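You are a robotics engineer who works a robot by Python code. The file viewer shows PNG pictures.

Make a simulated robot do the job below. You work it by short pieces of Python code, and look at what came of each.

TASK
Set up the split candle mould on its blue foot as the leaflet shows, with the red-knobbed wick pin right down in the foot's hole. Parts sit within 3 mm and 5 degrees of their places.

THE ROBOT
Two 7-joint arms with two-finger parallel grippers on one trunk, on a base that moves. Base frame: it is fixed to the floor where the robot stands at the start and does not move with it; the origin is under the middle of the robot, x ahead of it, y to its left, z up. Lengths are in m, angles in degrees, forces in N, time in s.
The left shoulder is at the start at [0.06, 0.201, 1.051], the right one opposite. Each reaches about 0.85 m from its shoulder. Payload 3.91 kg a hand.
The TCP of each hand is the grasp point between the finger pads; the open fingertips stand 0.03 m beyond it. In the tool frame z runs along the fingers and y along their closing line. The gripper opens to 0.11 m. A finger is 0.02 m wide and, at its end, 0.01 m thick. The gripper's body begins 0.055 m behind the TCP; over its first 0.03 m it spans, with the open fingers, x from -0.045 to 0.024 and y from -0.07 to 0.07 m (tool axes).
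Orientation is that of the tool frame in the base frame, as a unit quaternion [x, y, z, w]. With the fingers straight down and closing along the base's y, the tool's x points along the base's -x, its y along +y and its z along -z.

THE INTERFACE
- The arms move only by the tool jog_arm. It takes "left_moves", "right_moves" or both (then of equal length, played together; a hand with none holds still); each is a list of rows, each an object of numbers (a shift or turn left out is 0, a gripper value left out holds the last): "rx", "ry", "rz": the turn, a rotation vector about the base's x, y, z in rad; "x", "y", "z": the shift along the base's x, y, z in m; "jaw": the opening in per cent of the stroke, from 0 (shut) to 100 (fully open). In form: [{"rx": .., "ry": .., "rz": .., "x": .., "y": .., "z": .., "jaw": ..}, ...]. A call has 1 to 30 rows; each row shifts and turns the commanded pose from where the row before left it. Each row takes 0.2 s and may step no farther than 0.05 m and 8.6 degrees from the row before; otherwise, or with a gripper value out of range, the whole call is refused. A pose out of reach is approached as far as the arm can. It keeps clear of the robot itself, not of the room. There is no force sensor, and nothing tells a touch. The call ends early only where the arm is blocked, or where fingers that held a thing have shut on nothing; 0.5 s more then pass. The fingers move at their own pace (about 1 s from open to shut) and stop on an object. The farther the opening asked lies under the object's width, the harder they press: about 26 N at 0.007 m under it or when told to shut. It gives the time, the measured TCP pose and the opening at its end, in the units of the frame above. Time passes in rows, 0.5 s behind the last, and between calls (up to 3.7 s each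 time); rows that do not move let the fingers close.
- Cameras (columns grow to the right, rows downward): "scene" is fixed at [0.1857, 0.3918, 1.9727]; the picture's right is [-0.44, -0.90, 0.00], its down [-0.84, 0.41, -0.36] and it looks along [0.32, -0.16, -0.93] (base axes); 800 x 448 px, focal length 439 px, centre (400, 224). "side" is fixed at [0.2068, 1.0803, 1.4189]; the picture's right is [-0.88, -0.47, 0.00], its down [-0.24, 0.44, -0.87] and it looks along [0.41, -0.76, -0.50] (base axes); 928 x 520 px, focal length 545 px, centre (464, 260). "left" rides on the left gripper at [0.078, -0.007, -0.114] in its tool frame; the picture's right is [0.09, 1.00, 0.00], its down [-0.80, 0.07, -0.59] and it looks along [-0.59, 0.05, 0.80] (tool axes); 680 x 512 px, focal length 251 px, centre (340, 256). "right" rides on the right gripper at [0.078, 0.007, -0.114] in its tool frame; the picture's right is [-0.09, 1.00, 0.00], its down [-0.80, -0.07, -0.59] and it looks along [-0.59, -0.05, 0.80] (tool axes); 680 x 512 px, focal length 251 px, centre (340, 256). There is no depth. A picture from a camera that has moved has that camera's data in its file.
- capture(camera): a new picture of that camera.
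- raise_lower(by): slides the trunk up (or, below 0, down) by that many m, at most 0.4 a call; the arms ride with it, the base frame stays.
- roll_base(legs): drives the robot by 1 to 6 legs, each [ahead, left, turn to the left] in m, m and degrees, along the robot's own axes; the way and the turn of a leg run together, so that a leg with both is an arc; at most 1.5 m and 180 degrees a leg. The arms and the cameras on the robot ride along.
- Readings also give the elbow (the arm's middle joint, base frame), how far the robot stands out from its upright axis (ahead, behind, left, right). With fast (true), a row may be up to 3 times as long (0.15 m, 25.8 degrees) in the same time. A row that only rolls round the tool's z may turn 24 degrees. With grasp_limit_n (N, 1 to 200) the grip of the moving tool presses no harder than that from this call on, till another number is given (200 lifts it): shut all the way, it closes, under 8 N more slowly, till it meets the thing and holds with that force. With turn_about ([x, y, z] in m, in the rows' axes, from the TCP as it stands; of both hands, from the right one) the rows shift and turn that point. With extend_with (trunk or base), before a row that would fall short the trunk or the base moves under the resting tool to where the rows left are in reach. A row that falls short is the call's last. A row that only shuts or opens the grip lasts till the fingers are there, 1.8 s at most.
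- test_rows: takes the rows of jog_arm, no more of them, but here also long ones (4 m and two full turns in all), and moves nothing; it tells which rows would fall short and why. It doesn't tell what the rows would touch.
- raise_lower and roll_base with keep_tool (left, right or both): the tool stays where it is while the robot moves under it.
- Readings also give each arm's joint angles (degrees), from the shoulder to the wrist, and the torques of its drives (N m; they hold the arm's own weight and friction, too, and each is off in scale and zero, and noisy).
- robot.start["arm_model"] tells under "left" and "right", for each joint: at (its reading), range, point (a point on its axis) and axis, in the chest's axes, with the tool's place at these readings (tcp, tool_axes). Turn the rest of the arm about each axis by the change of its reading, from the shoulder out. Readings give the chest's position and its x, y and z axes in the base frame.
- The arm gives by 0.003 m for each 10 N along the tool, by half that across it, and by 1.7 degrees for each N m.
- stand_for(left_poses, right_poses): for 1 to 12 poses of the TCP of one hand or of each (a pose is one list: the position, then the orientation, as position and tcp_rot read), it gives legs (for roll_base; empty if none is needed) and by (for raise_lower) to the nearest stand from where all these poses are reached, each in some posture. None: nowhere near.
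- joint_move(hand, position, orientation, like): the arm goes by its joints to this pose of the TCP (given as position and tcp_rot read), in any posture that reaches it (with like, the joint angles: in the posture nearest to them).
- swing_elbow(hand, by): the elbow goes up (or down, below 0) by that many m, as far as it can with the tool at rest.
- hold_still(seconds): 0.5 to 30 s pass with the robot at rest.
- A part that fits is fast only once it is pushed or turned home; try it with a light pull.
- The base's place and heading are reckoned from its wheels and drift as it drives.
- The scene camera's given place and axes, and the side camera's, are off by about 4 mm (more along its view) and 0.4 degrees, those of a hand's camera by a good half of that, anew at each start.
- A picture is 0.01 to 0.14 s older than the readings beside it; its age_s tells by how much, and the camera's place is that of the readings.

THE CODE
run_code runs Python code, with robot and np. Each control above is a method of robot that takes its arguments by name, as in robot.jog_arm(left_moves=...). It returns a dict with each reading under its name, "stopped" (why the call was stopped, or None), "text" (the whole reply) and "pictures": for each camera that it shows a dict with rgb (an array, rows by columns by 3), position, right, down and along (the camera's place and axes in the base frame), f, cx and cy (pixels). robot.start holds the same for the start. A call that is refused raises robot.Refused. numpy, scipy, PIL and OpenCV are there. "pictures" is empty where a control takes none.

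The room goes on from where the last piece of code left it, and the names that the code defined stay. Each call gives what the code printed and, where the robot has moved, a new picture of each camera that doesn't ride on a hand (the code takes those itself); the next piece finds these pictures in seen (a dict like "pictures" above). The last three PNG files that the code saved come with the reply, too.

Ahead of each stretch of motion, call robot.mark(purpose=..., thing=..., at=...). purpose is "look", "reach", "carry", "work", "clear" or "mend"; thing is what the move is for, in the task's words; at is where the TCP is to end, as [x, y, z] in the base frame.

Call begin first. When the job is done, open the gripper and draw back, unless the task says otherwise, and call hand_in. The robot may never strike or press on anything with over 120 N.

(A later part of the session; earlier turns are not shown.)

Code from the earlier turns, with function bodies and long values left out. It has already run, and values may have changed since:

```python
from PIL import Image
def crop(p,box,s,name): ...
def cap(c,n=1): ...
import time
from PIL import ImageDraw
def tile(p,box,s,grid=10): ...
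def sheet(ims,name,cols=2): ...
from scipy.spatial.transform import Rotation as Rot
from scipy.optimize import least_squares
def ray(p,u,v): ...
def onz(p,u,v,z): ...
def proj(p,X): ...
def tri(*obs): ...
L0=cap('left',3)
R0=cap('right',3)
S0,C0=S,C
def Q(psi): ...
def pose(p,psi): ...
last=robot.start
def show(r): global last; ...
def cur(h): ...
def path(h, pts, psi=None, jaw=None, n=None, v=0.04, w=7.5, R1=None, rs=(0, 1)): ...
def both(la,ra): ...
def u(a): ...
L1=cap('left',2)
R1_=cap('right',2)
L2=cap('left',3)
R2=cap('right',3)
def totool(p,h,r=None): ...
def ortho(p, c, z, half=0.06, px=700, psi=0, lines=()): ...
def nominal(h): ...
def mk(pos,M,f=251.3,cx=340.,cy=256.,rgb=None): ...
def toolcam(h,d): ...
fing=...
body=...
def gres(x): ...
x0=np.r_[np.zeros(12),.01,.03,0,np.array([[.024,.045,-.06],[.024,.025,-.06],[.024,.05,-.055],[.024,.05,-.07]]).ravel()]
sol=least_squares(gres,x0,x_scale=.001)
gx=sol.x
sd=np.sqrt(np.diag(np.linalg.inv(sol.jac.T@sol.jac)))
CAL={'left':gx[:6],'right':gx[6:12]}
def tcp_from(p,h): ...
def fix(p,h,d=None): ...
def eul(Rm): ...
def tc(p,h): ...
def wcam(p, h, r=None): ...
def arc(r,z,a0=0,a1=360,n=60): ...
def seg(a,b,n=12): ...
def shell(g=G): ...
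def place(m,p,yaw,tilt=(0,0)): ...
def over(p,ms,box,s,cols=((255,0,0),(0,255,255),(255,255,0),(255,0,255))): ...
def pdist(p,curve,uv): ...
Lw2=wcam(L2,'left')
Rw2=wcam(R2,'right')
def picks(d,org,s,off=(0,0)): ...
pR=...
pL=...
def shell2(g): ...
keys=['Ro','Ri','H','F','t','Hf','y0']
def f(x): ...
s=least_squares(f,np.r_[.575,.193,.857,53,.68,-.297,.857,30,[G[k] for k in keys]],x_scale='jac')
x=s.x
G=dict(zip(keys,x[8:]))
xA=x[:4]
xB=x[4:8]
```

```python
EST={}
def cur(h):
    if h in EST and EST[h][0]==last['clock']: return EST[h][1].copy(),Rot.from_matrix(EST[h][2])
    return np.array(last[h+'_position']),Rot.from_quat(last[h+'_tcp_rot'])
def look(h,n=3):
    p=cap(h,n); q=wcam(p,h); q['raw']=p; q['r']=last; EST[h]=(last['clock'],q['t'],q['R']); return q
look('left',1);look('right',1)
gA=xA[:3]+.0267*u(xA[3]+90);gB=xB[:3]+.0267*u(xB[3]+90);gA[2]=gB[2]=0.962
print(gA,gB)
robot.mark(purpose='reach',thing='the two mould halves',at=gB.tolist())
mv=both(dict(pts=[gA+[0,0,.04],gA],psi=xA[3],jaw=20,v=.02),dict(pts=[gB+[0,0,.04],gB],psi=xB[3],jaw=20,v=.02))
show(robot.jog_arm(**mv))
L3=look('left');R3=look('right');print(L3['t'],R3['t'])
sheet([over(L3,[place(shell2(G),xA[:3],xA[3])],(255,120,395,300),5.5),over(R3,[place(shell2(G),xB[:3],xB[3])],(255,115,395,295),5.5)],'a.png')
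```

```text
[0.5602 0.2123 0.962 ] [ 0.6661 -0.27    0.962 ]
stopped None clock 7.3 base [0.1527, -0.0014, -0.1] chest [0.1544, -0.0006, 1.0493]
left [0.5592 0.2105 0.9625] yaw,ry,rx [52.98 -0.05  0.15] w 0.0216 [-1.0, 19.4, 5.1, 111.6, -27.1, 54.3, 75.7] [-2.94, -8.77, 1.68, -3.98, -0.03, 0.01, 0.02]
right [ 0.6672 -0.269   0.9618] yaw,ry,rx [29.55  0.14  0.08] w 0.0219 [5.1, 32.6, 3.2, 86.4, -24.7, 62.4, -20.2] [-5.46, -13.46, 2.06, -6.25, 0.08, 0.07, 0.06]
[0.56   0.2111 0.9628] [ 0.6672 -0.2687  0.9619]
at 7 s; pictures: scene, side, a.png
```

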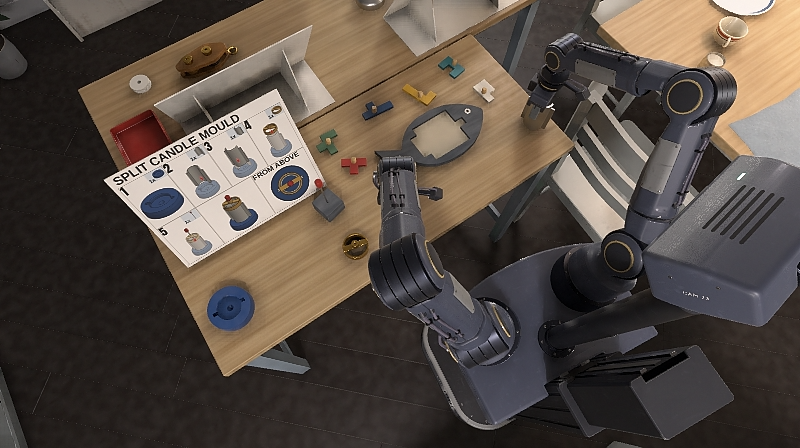

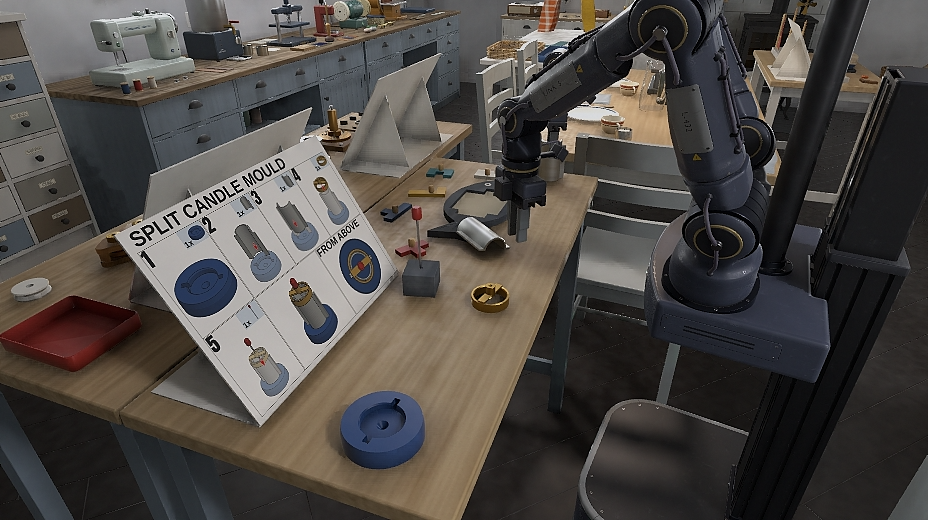

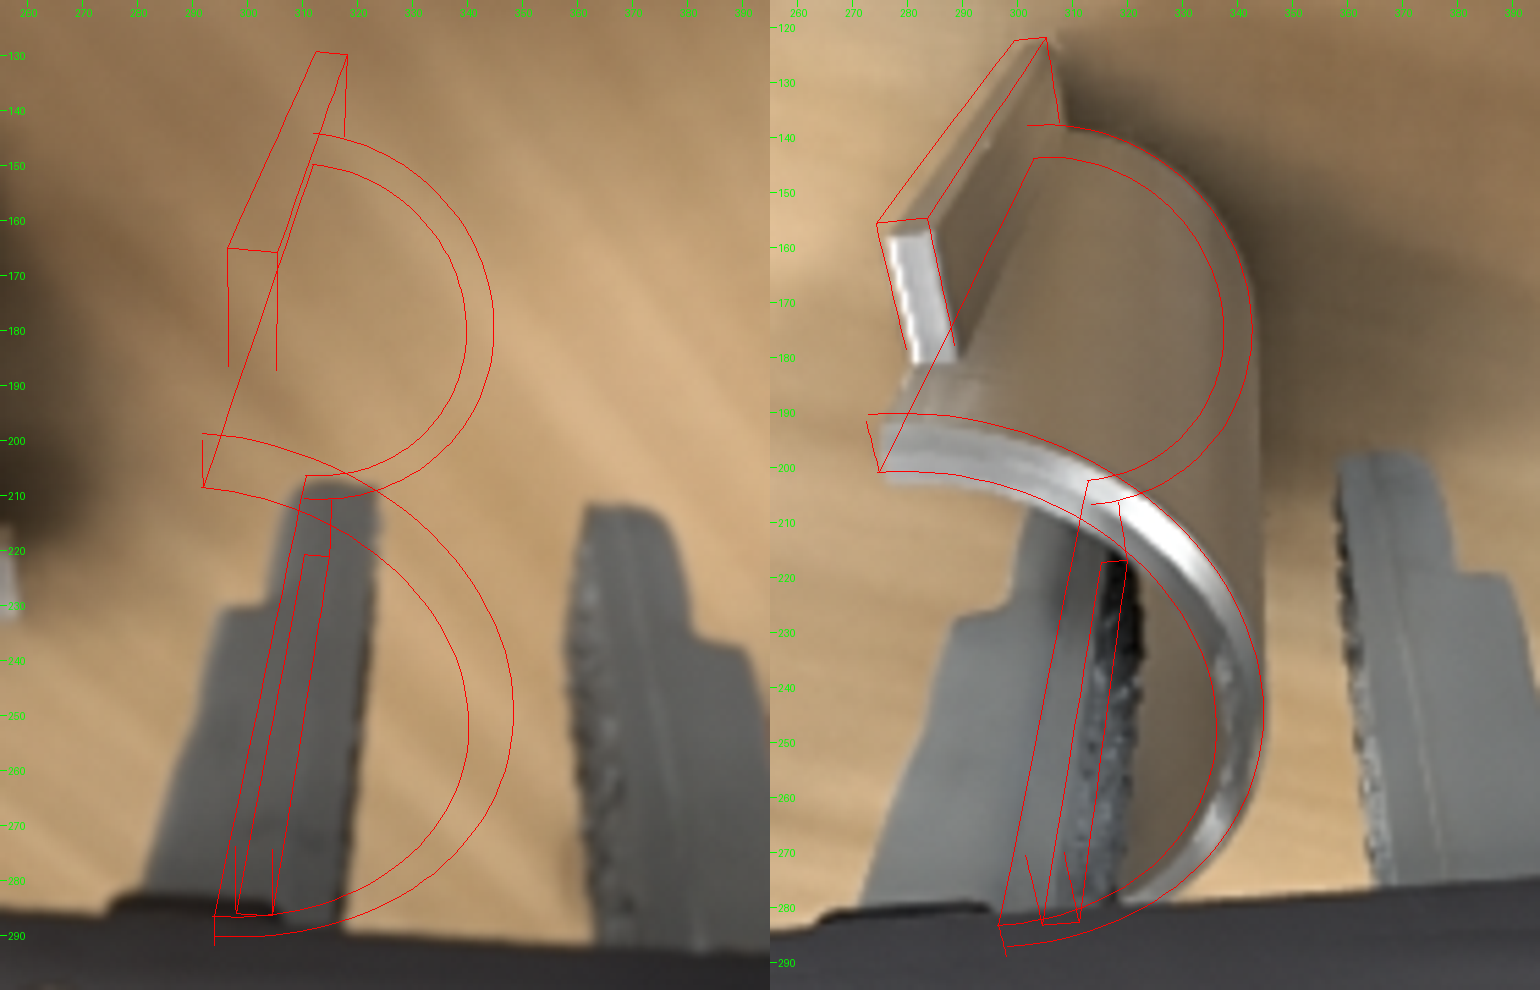

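```python
print(mv['left_moves'])
S3=cap('side',5);C3=cap('scene',3)
Image.fromarray(np.hstack([L3['rgb'],R3['rgb']])).save('a.png')
sheet([tile(S3,(420,175,540,275),7),tile(S0,(420,175,540,275),7)],'b.png')
tile(L3,(100,110,300,290),6).save('c.png')
print(last['text'])
```

```text
[{'x': 0.00043702214921115257, 'y': -3.0438713408020845e-05, 'z': -0.007580595693583936, 'rx': -0.00020678525971672907, 'ry': 8.46735698145034e-05, 'rz': 9.786518479825713e-05, 'jaw': 20.0}, {'x': 0.0008249339456911642, 'y': -5.745687718278214e-05, 'z': -0.018964861994694493, 'rx': -0.0005169631492918227, 'ry': 0.00021168392453625845, 'rz': 0.0002446629619956428, 'jaw': 20.0}, {'x': 0.0004953239880277627, 'y': -3.4499452585851076e-05, 'z': -0.018976474148883593, 'rx': -0.0005169631492918227, 'ry': 0.00021168392453625845, 'rz': 0.0002446629619956428, 'jaw': 20.0}, {'x': 0.00021735757791963017, 'y': -1.5139015341170126e-05, 'z': -0.018981773707537397, 'rx': -0.0005169631492918228, 'ry': 0.0002116839245362585, 'rz': 0.00024466296199564285, 'jaw': 20.0}, {'x': 1.8301368391093753e-05, 'y': -1.2746953637066127e-06, 'z': -0.007593237989221069, 'rx': -0.00020678525971672905, 'ry': 8.467356981450338e-05, 'rz': 9.786518479825711e-05, 'jaw': 20.0}]
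clock: 7.3
left_position: [0.5592, 0.2105, 0.9625]
left_tcp_rot: [-0.446, 0.895, 0.001, 0.001]
left_width: 0.0216
left_joint angles: [-1.0, 19.4, 5.1, 111.6, -27.1, 54.3, 75.7]
left_joint torques: [-2.94, -8.77, 1.68, -3.98, -0.03, 0.01, 0.02]
left_elbow: [0.326, 0.309, 1.3511]
right_position: [0.6672, -0.269, 0.9618]
right_tcp_rot: [-0.255, 0.967, 0.001, -0.001]
right_width: 0.0219
right_joint angles: [5.1, 32.6, 3.2, 86.4, -24.7, 62.4, -20.2]
right_joint torques: [-5.46, -13.46, 2.06, -6.25, 0.08, 0.07, 0.06]
right_elbow: [0.3927, -0.3133, 1.312]
left joints allow a turn about the tool's z of: [280.0, -180.0]
right joints allow a turn about the tool's z of: [250.0, -170.0]
trunk travel left (down, up): [-0.495, 0.095]
robot x, y, heading: [0.1527, -0.0014, -0.1]
stands out: [0.565, 0.287, 0.376, 0.38]
chest position: [0.1544, -0.0006, 1.0493]
chest axes: [[1.0, -0.0005, -0.0019], [0.0005, 1.0, 0.0001], [0.0019, -0.0001, 1.0]]
at 7 s; pictures: a.png, b.png, c.png
```

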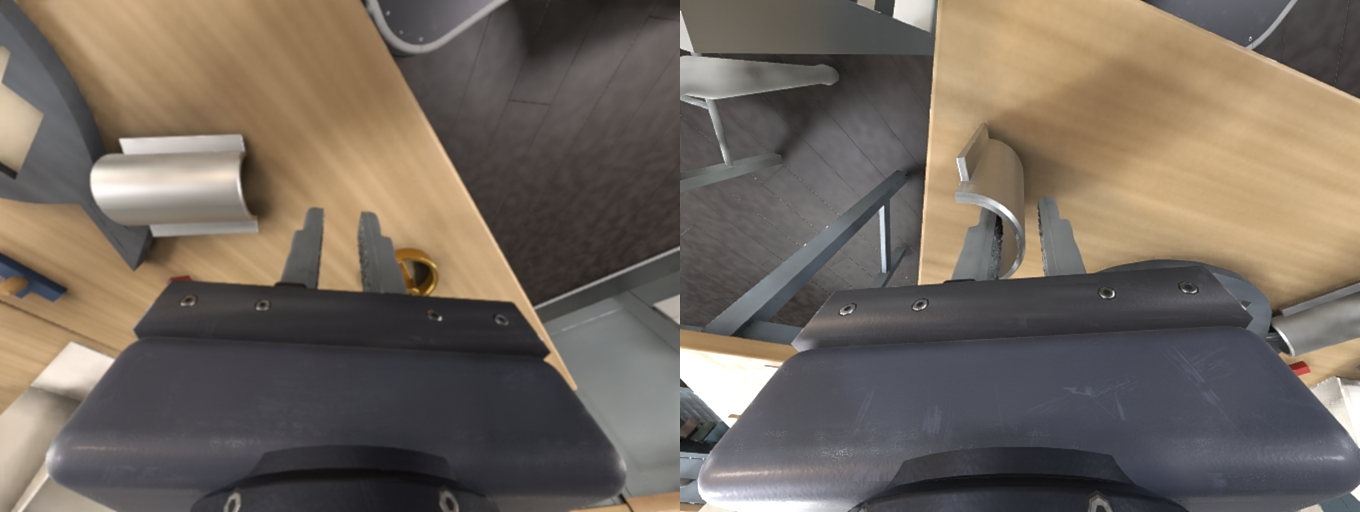

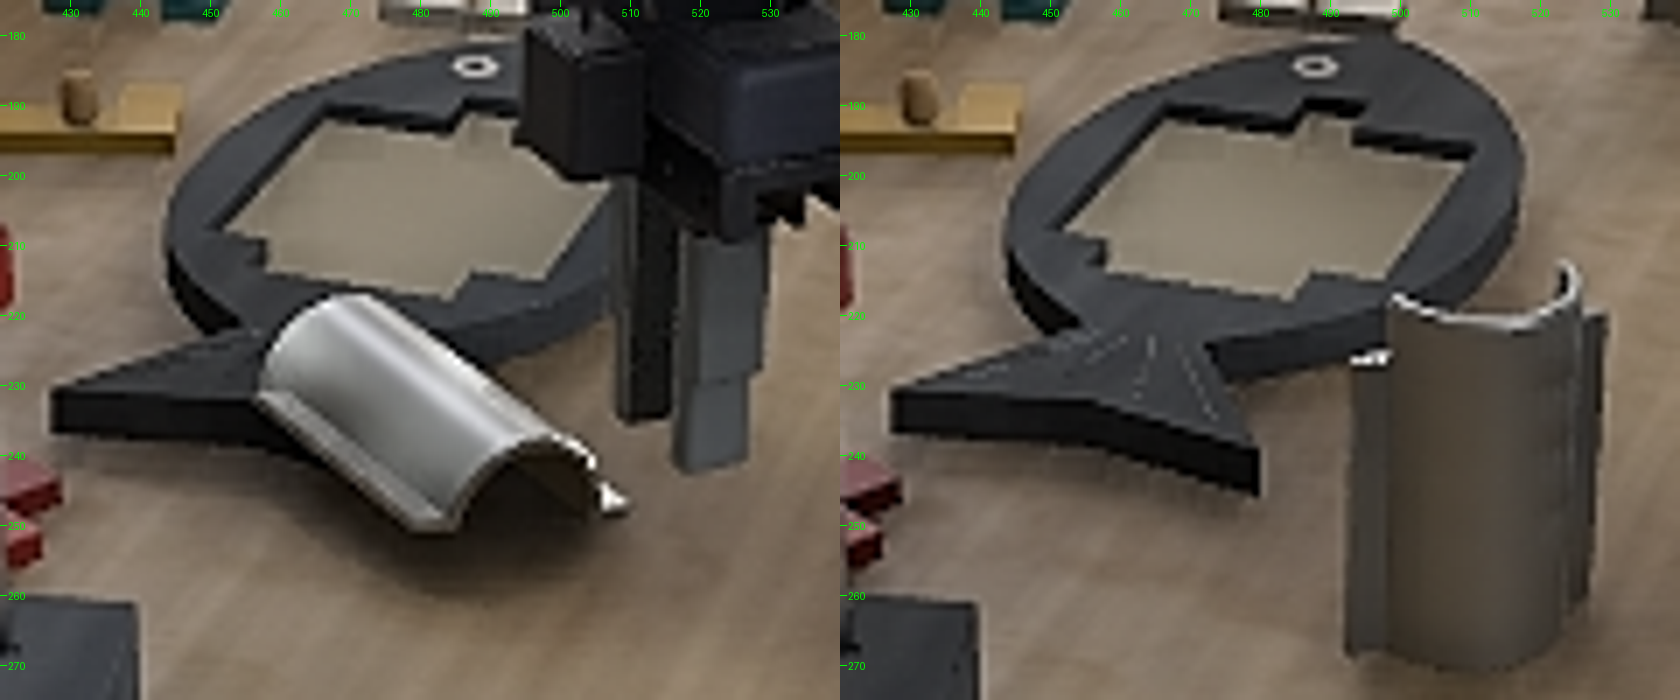

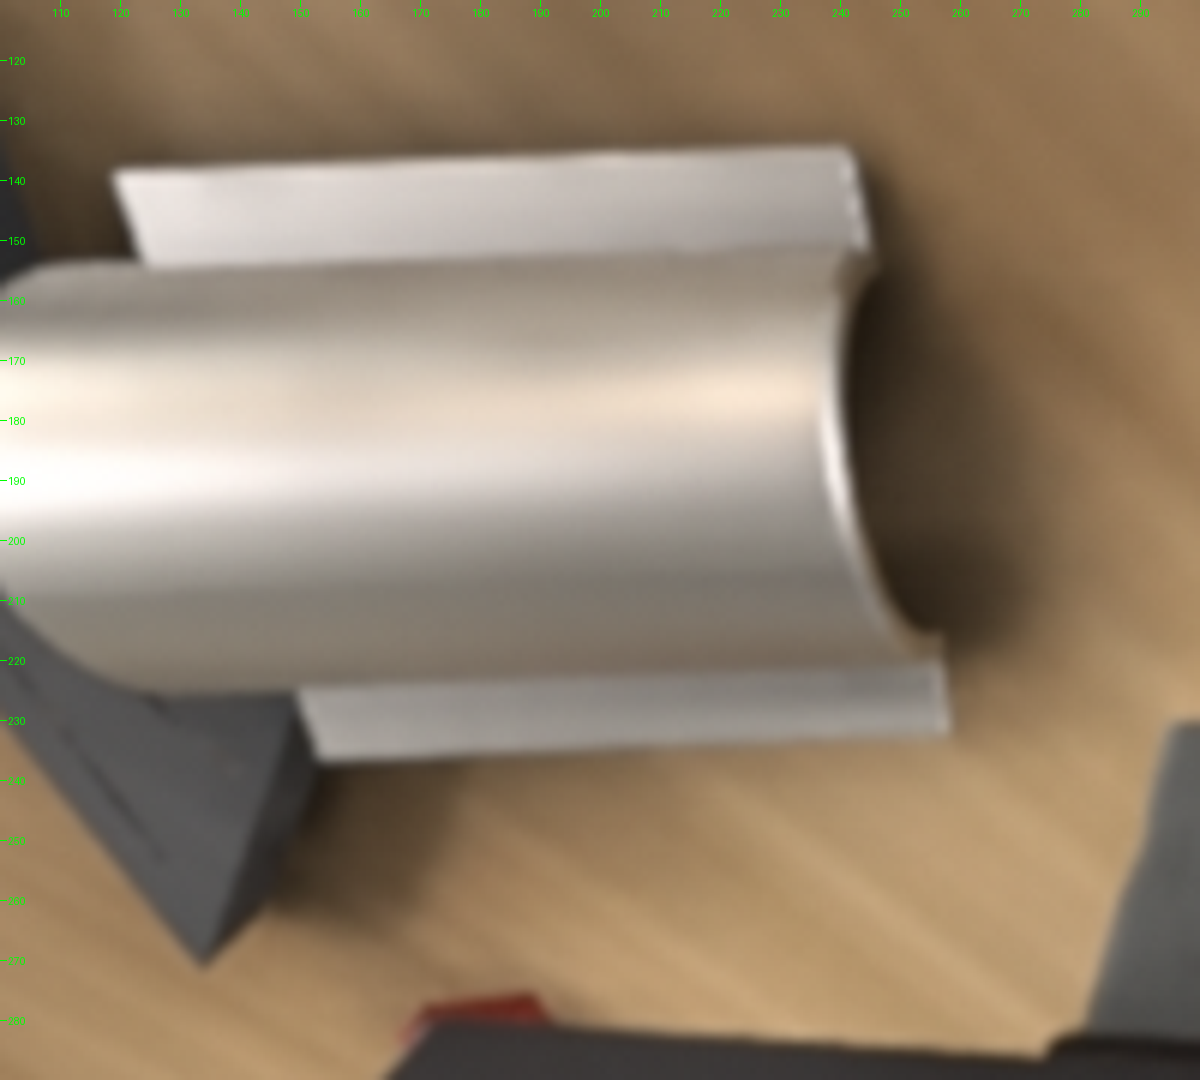

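```python
Lw1=fix(L1,'left');Rw1=fix(R1_,'right')
V=dict(S=S0,C=C0,L1=Lw1,R1=Rw1,L2=Lw2,L3=L3,R2=Rw2,R3=R3)
pts0=dict(tailfar=onz(L3,133.8,271.5,.869),tailnear=onz(Lw2,232,172,.869),hub=onz(Lw1,292,195,.895),cav1=onz(Lw2,88,151,.869),cav2=onz(Lw2,50,149,.869))
ims=[]
for k,X in pts0.items():
    for n in ['S','C','L1','R1','L2','L3']:
        a,b=proj(V[n],X).astype(int)
        im=tile(V[n],(a-13,b-13,a+13,b+13),10,grid=5);ImageDraw.Draw(im).text((120,245),f'{k} {n} {a-13},{b-13}',fill=(255,255,0));ims.append(im)
sheet(ims,'a.png',cols=6)
sheet([tile(L3,(80,125,270,250),7),tile(R3,(570,270,680,370),7)],'b.png',cols=1)
```

```text
at 7 s; pictures: a.png, b.png
```

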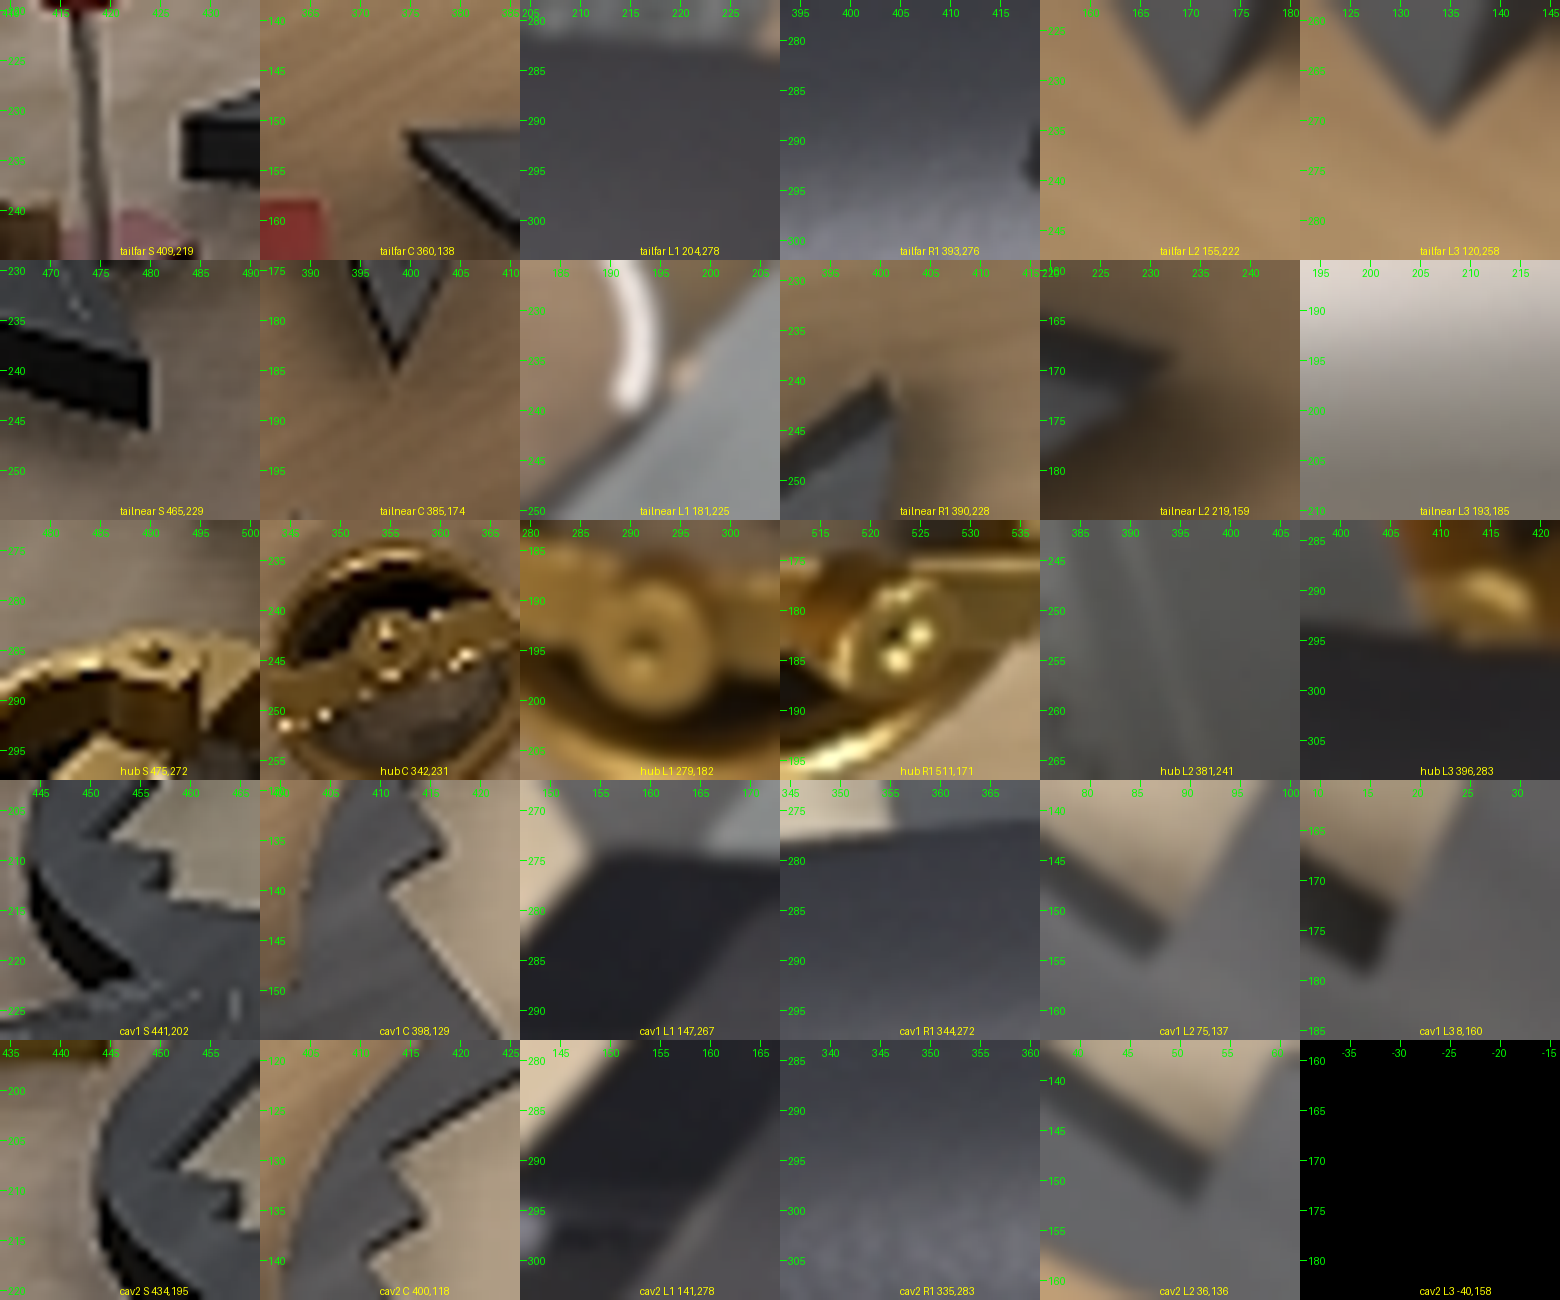

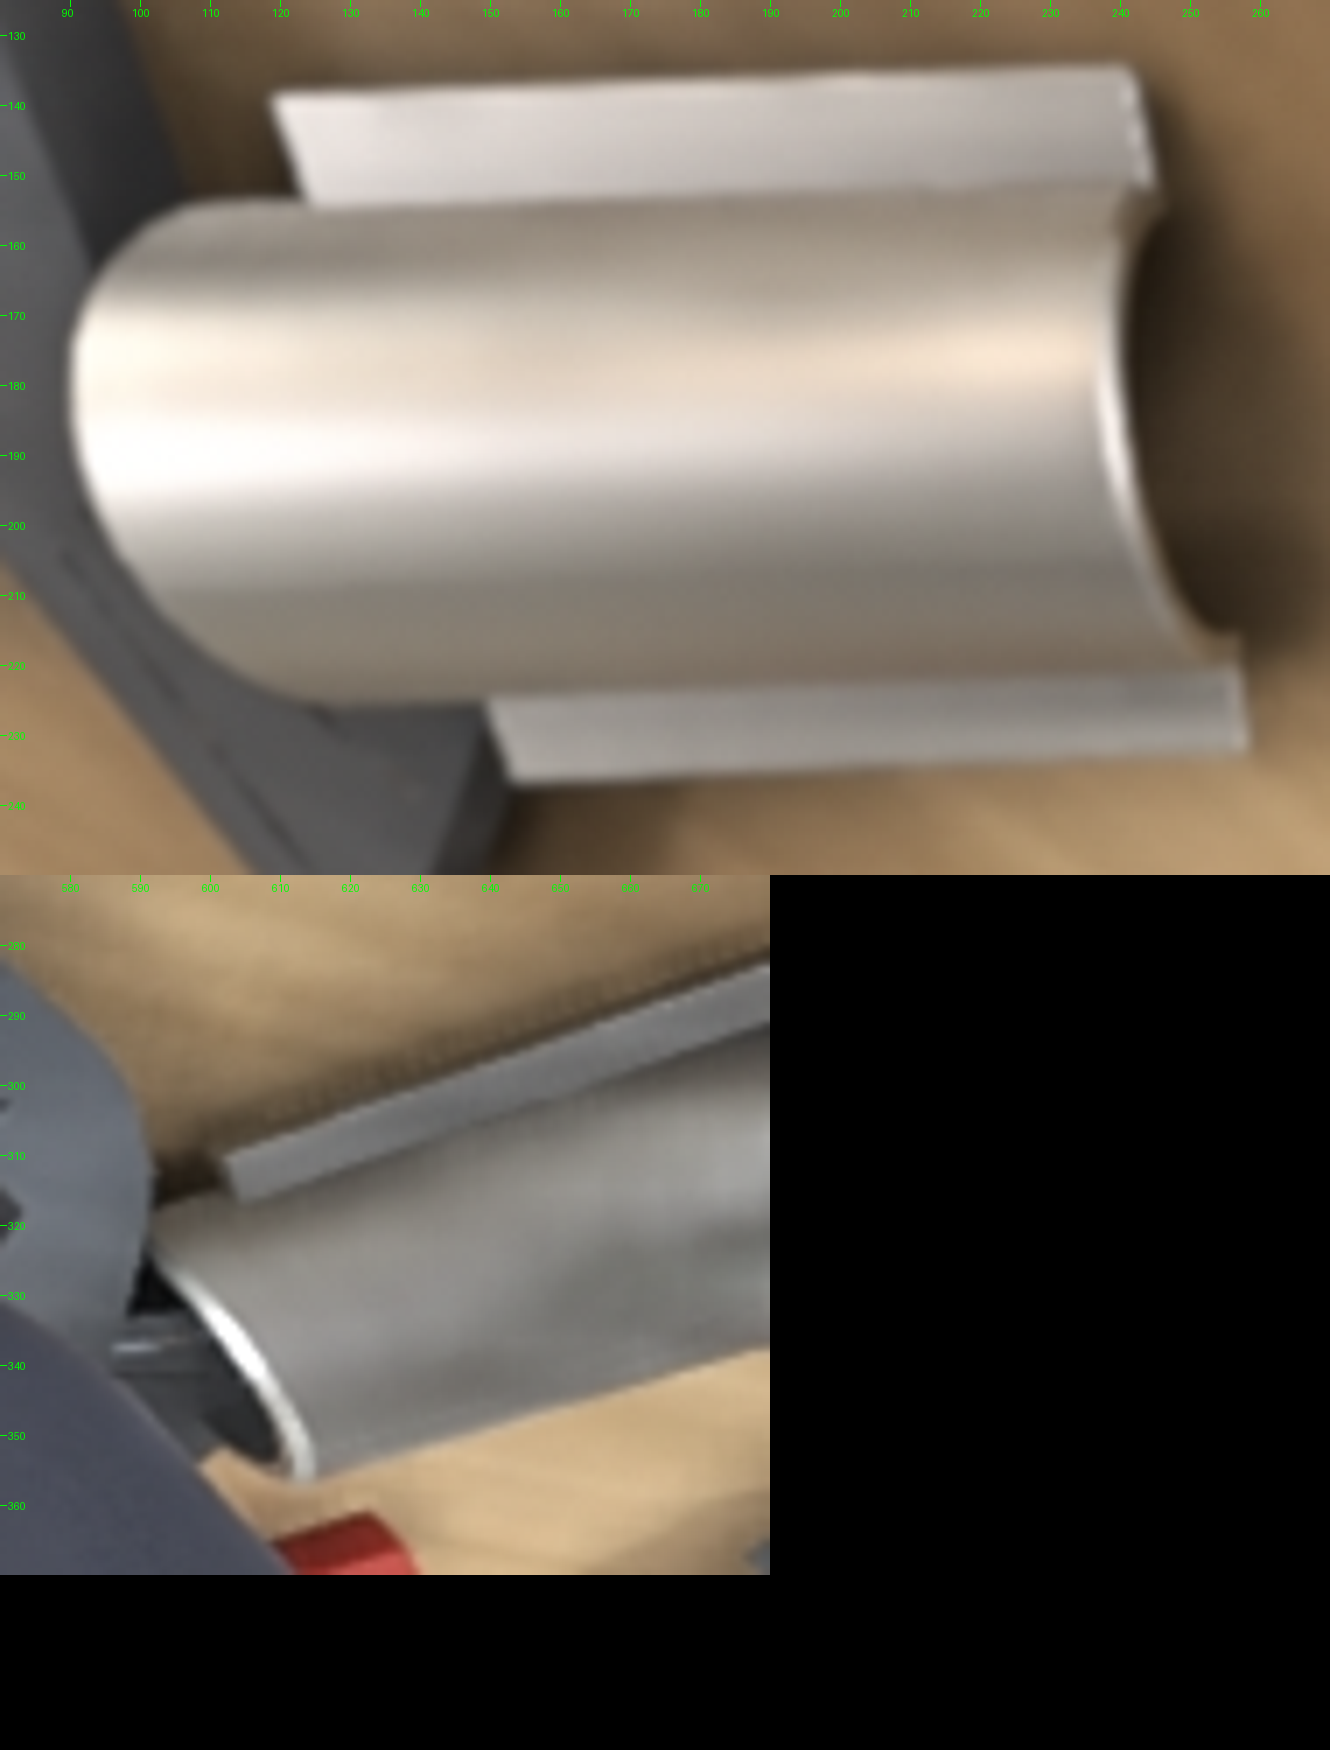

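```python
RAW=dict(L1=(L1,'left',None),R1=(R1_,'right',None))
POSE={'L1':(np.array([.48065,.4033,1.13705]),tcp_from(L1,'left')[1],'left'),'R1':(np.array([.45605,.0545,1.17485]),tcp_from(R1_,'right')[1],'right'),
'L2':(Lw2['t'],Lw2['R'],'left'),'R2':(Rw2['t'],Rw2['R'],'right'),'L3':(L3['t'],L3['R'],'left'),'R3':(R3['t'],R3['R'],'right')}
def Mof(c): return np.stack([c['right'],c['down'],c['along']],1)
def adj(p,d): return mk(p['position']+d[:3],Rot.from_rotvec(d[3:6]).as_matrix()@Mof(p),p['f'],p['cx'],p['cy'],p['rgb'])
pR3=picks(dict(ti=[(895,485),(1000,497),(1100,545),(1180,620),(1217,730),(1195,830),(1130,885)],toc=[(895,420),(1000,430),(1100,470),(1200,560),(1263,720)],bo=[(1080,128),(1150,150),(1210,205),(1248,275)],endn=[(883,450)],ft0n=[(888,245),(912,358)],ft1n=[(932,240),(958,355)],ften=[(908,235)]),(255,115),5.5,(770,0))
lL3=picks(dict(toc=[(72,380),(100,270),(160,220),(92,500),(150,600),(250,690)],bi=[(1122,300),(1127,450),(1165,570),(1215,630)],fv1n=[(280,95),(700,82),(1120,68)],fv1f=[(520,782),(900,766),(1240,750)],ft1n=[(276,105),(309,200)],ft1f=[(491,705),(511,775)],fb1n=[(1126,85),(1146,175)],fb1f=[(1231,680),(1243,745)]),(80,125),7)
lR3=picks(dict(fv1n=[(235,1155),(500,1060),(760,968)],ft1n=[(227,1165),(241,1197)]),(570,270),7,(0,875))
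lS3=picks(dict(bo=[(540,436),(480,460)],toc=[(345,294),(280,330)],fv1f=[(258,398),(412,524)],fv0f=[(300,447),(400,524)],fbef=[(415,530)],fben=[(628,503)]),(420,175),7)
OBS=dict(tailfar=dict(S=(427.2,230.6),C=(374.2,151),L2=(170.4,235.2),L3=(133.8,271.8)),
 tailnear=dict(S=(479.9,239),C=(398.5,184),R1=(402,243),L2=(230.5,173)),
 hub=dict(S=(490.5,285.3),C=(354.8,243),L1=(292,194.7),R1=(523,183)),
 cav1=dict(L2=(85.7,155.2),L3=(14.8,180.3)))
OBSB=dict(tailfar=dict(S=(427.3,236.9)),tailnear=dict(S=(479.9,246.2),R1=(400.3,239),L2=(233,168.5)))
cornA=dict(S=[(499,217.3),(523.5,213),(493,226.3),(529.5,220)],C=[(388.5,199.5),(410.7,203.5),(384.3,202),(415.3,207.5)])
cornB=dict(S=[(542,139.5),(561.3,139.3),(537,145.7),(566,145)],C=[(535.5,94.2),(553,103.5),(529,96.5),(555,110)])
def placeR(m,p,Rm): return {k:v@Rm.T+np.array(p) for k,v in m.items()}
Rly0=(Rot.from_euler('z',58,degrees=True)*Rot.from_euler('x',90,degrees=True)).as_matrix()
class Pk:
    def __init__(s,**kw):
        s.sl={};x=[]
        for k,v in kw.items():
            v=np.atleast_1d(np.array(v,float)); s.sl[k]=slice(len(x),len(x)+len(v)); x+=list(v)
        s.x0=np.array(x)
    def un(s,x): return {k:x[v] for k,v in s.sl.items()}
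pk=Pk(g=gx,S=np.zeros(6),C=np.zeros(6),**{k:np.zeros(6) for k in POSE},**{k:pts0[k] for k in OBS},zt=.857,A=xA[[0,1,3]],B=xB[[0,1,3]],ly=[.59,.19,.869,0,0,0],G=[G[k] for k in keys])
def cams(v):
    cs=dict(S=adj(S0,v['S']),C=adj(C0,v['C']))
    for k,(t,Rm,h) in POSE.items():
        c=toolcam(h,v['g'][:6] if h=='left' else v['g'][6:12]); Rm=Rot.from_rotvec(v[k][3:]).as_matrix()@Rm
        cs[k]=mk(t+v[k][:3]+Rm@c['position'],Rm@Mof(c))
    return cs
def f(x):
    v=pk.un(x);cs=cams(v);g=dict(zip(keys,v['G']));m=shell2(g);zt=v['zt'][0]
    o=[gres(v['g'])]
    for k in 'SC': o+=[v[k][:3]/.005,v[k][3:]/np.radians(.4)]
    for k in POSE: o+=[v[k][:3]/.0005,v[k][3:]/np.radians(.07)]
    for k,ob in OBS.items():
        for c,uv in ob.items(): o.append((proj(cs[c],v[k])-uv)/.6)
    for k,ob in OBSB.items():
        for c,uv in ob.items(): o.append((proj(cs[c],[*v[k][:2],zt])-uv)/.6)
    o.append([(v['tailfar'][2]-v['tailnear'][2])/.0002,(v['cav1'][2]-v['tailnear'][2])/.0005])
    rm=(g['Ro']+g['Ri'])/2
    m['c']=np.array([[rm,0,g['H']],[-rm,0,g['H']],[g['F'],.002,g['Hf']],[-g['F'],.002,g['Hf']]])
    a=place(m,[*v['A'][:2],zt],v['A'][2]);b=place(m,[*v['B'][:2],zt],v['B'][2]);l=placeR(m,v['ly'][:3],Rot.from_rotvec(v['ly'][3:]).as_matrix()@Rly0)
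    for mm,c,pp in [(a,'L2',pL),(b,'R2',pR),(b,'R3',pR3),(l,'L3',lL3),(l,'R3',lR3),(l,'S',lS3)]: o.append([pdist(cs[c],mm[k],uv)/.5 for k,uv in pp])
    for c in 'SC': o+=[((proj(cs[c],a['c'])-cornA[c])/.6).ravel(),((proj(cs[c],b['c'])-cornB[c])/.6).ravel()]
    return np.concatenate(o)
t=time.time();s=least_squares(f,pk.x0,x_scale='jac',max_nfev=15);print(time.time()-t,2*s.cost,len(s.fun))
BA=pk.un(s.x);sd=pk.un(np.sqrt(np.diag(np.linalg.inv(s.jac.T@s.jac))))
for k in BA: print(k,BA[k][:15],sd[k][:15])
Rly=Rot.from_rotvec(BA['ly'][3:]).as_matrix()@Rly0;print(Rly)
```

```text
3.682500123977661 139.22528849417992 327
g [ 0.0012 -0.0013 -0.0002 -0.0003  0.0038 -0.0039 -0.0056 -0.      0.0024  0.001  -0.0023  0.0035  0.0095  0.0297  0.0008] [0.0004 0.0003 0.001  0.0013 0.0019 0.0015 0.0004 0.0002 0.001  0.0011 0.0016 0.0012 0.0001 0.0009 0.0002]
S [ 0.002   0.0006  0.0011 -0.0014  0.0019 -0.0002] [0.0029 0.0029 0.0033 0.0021 0.0035 0.0018]
C [ 0.001  -0.0023 -0.0024  0.0017  0.0046 -0.0023] [0.0037 0.0035 0.0035 0.0031 0.0036 0.0022]
L1 [-0.0001 -0.0001 -0.     -0.0002  0.0001 -0.0001] [0.0005 0.0005 0.0005 0.0012 0.0012 0.0012]
R1 [ 0.0001  0.0003  0.0001  0.0006 -0.0002  0.0002] [0.0005 0.0005 0.0005 0.0012 0.0011 0.0012]
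L2 [-0.     -0.0002 -0.0001 -0.0008 -0.0001 -0.0001] [0.0004 0.0004 0.0004 0.0011 0.0011 0.0012]
R2 [ 0.0002  0.0002 -0.0003  0.0001 -0.0002 -0.0005] [0.0004 0.0004 0.0004 0.0011 0.0011 0.0012]
L3 [-0.0001  0.0002 -0.0001  0.0003  0.0006 -0.0001] [0.0004 0.0004 0.0004 0.0012 0.0012 0.0011]
R3 [-0.0001 -0.0004  0.0005 -0.0009 -0.0009  0.0002] [0.0003 0.0004 0.0004 0.0011 0.0011 0.0011]
tailfar [0.7873 0.1731 0.8769] [0.0012 0.0007 0.0015]
tailnear [0.665  0.1564 0.8769] [0.0008 0.0006 0.0015]
hub [0.5542 0.3365 0.8966] [0.0009 0.0007 0.0016]
cav1 [0.7779 0.0654 0.8769] [0.0014 0.0007 0.0015]
zt [0.8614] [0.0014]
A [ 0.5801  0.1948 53.0029] [0.0005 0.0005 0.3153]
B [ 0.6779 -0.2932 29.2563] [0.0005 0.0004 0.2369]
ly [ 0.6243  0.1709  0.8691  0.1658 -0.1382  0.0345] [0.0006 0.0005 0.0013 0.0075 0.0072 0.0034]
G [0.0292 0.0248 0.1091 0.0398 0.0044 0.0928 0.0003] [0.0002 0.0002 0.0005 0.0002 0.0002 0.0005 0.0002]
[[ 0.4858 -0.1342  0.8637]
 [ 0.848  -0.1669 -0.503 ]
 [ 0.2117  0.9768  0.0327]]
at 7 s; pictures: none, as the robot has not moved
```

```python
CAL={'left':BA['g'][:6],'right':BA['g'][6:12]};G=dict(zip(keys,BA['G']));ZT=0.861
def side(n=4): return adj(cap('side',n),BA['S'])
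def scene(n=3): return adj(cap('scene',n),BA['C'])
robot.mark(purpose='reach',thing='first mould half',at=last['right_position'])
show(robot.jog_arm(right_moves=[dict(jaw=0)]))
R4=look('right');look('left',1)
over(R4,[place(shell2(G),[*BA['B'][:2],BA['zt'][0]],BA['B'][2])],(255,110,385,290),8).save('a.png')
```

```text
stopped None clock 8.1 base [0.1527, -0.0014, -0.1] chest [0.1544, -0.0007, 1.0493]
left [0.5593 0.2105 0.9628] yaw,ry,rx [52.98 -0.05  0.15] w 0.0216 [-1.0, 19.4, 5.1, 111.6, -27.1, 54.4, 75.7] [-2.86, -9.07, 1.86, -3.98, -0.01, 0.05, -0.01]
right [ 0.6689 -0.2693  0.9605] yaw,ry,rx [29.66  0.   -0.  ] w 0.0056 [5.1, 32.7, 3.2, 86.4, -24.8, 62.3, -20.1] [-5.72, -13.07, 2.07, -5.99, 0.09, 0.08, 0.14]
at 8 s; pictures: scene, side, a.png
```

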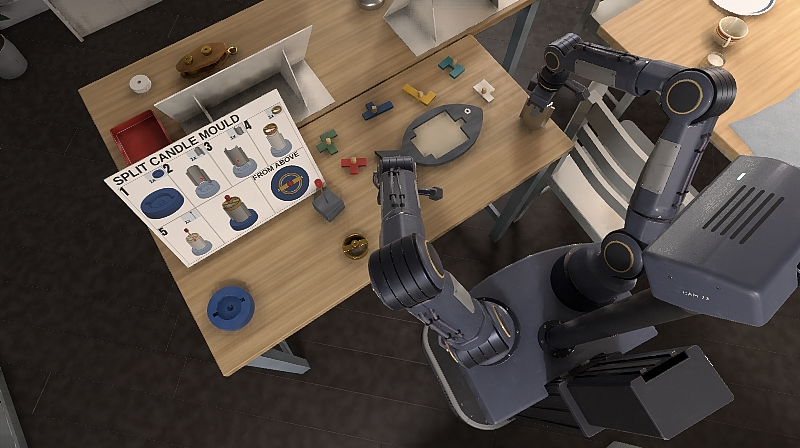

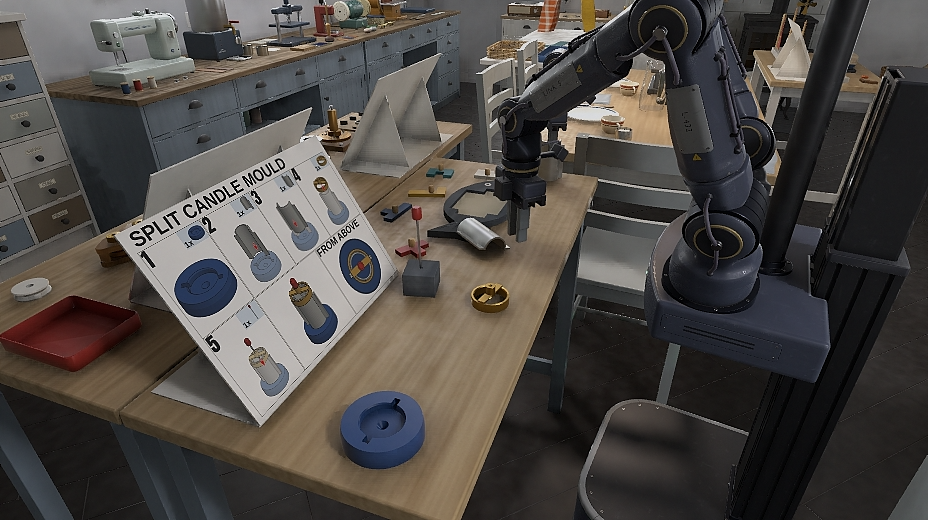

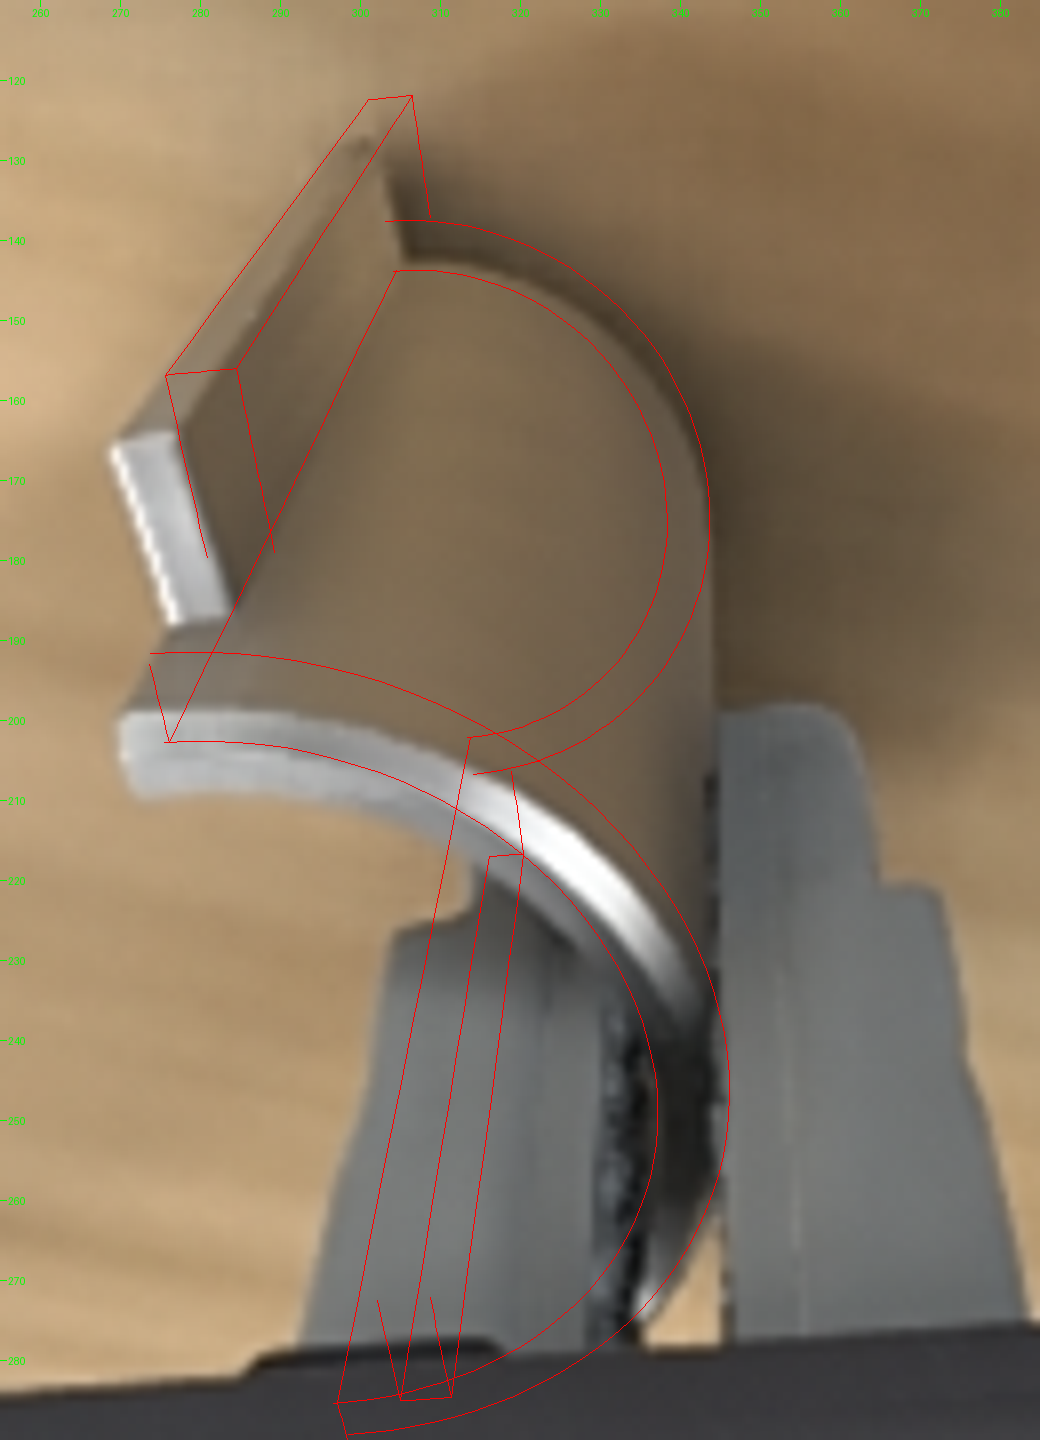

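```python
robot.mark(purpose='carry',thing='first mould half',at=[0.57,0.685,0.98])
pr=cur('right')[0];pl=cur('left')[0]
mv=both(dict(pts=[[0.56,0.21,1.03]],psi=0,jaw=36),dict(pts=[pr+[0,0,.085],[0.57,-0.17,1.055]],psi=-25))
print(len(mv['left_moves']))
show(robot.jog_arm(**mv))
R5=look('right');L5=look('left')
if last['stopped'] is None and last['right_width']>.004:
    show(robot.roll_base(legs=[[-0.035,0.56,0]]))
R6=look('right');L6=look('left')
Image.fromarray(np.hstack([L6['rgb'],R6['rgb']])).save('a.png')
```

```text
10
stopped None clock 10.6 base [0.1527, -0.0014, -0.1] chest [0.1542, -0.0004, 1.0493]
left [0.5594 0.2104 1.0296] yaw,ry,rx [0.34 0.23 0.11] w 0.0398 [3.0, 13.9, 14.2, 105.4, -25.2, 67.3, 22.5] [-2.67, -8.13, 1.92, -4.41, -0.04, -0.01, 0.05]
right [ 0.5679 -0.1702  1.0553] yaw,ry,rx [-25.18   0.17   0.27] w 0.0056 [-17.0, 15.4, -1.4, 100.9, -19.8, 70.4, 48.4] [-3.54, -7.71, 1.94, -7.44, 0.2, 0.05, 0.02]
stopped None clock 14.1 base [0.1165, 0.5636, 0.4] chest [0.1201, 0.5617, 1.0508]
left [0.5259 0.775  1.0301] yaw,ry,rx [0.92 0.23 0.11] w 0.0398 [3.1, 13.9, 14.1, 105.4, -25.2, 67.3, 22.5] [-2.42, -8.66, 2.0, -4.5, -0.01, 0.06, -0.01]
right [0.5366 0.3947 1.0563] yaw,ry,rx [-24.49   0.06   0.25] w 0.0056 [-16.9, 15.4, -1.4, 100.9, -19.8, 70.3, 48.4] [-4.43, -7.73, 2.08, -7.15, 0.01, 0.04, 0.13]
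at 14 s; pictures: scene, side, a.png
```

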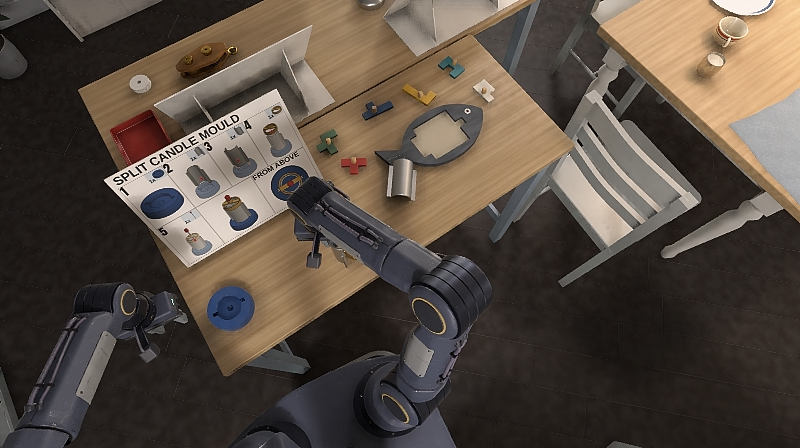

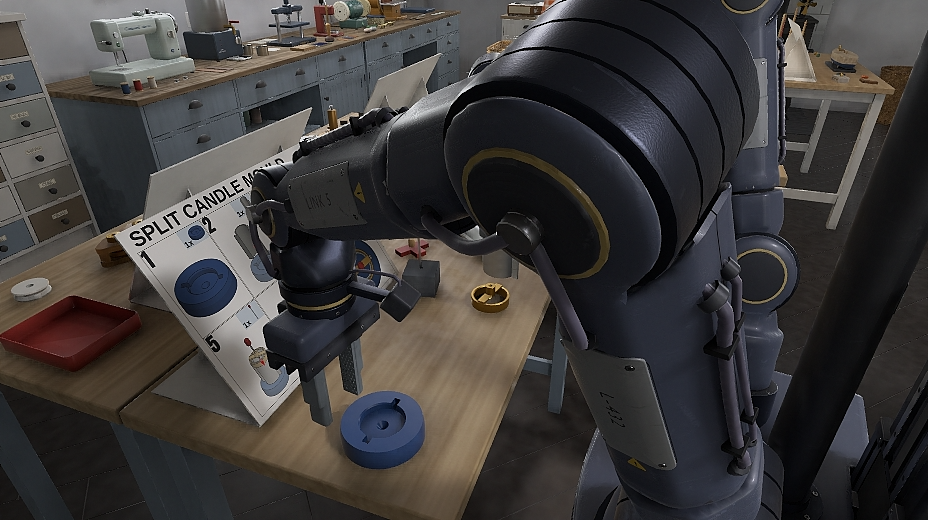

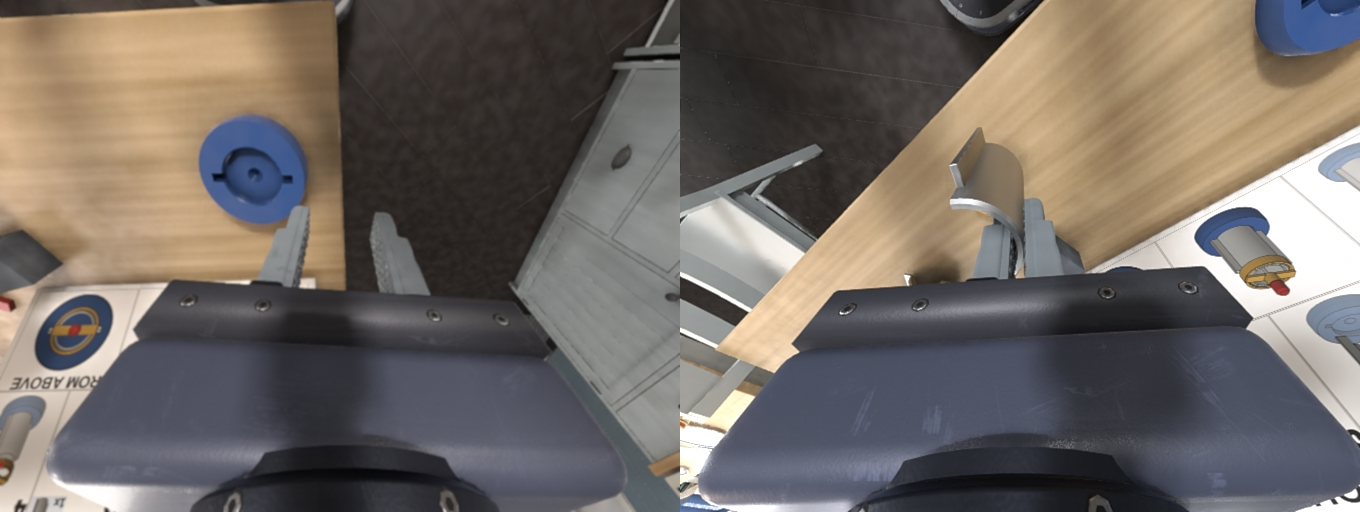

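```python
S6=side(5);C6=scene(4)
tile(L6,(190,108,315,233),10).save('a.png')
tile(R6,(260,118,355,285),9).save('b.png')
sheet([tile(R6,(505,195,625,305),7),tile(L6,(15,280,135,390),7)],'c.png')
```

```text
at 14 s; pictures: a.png, b.png, c.png
```

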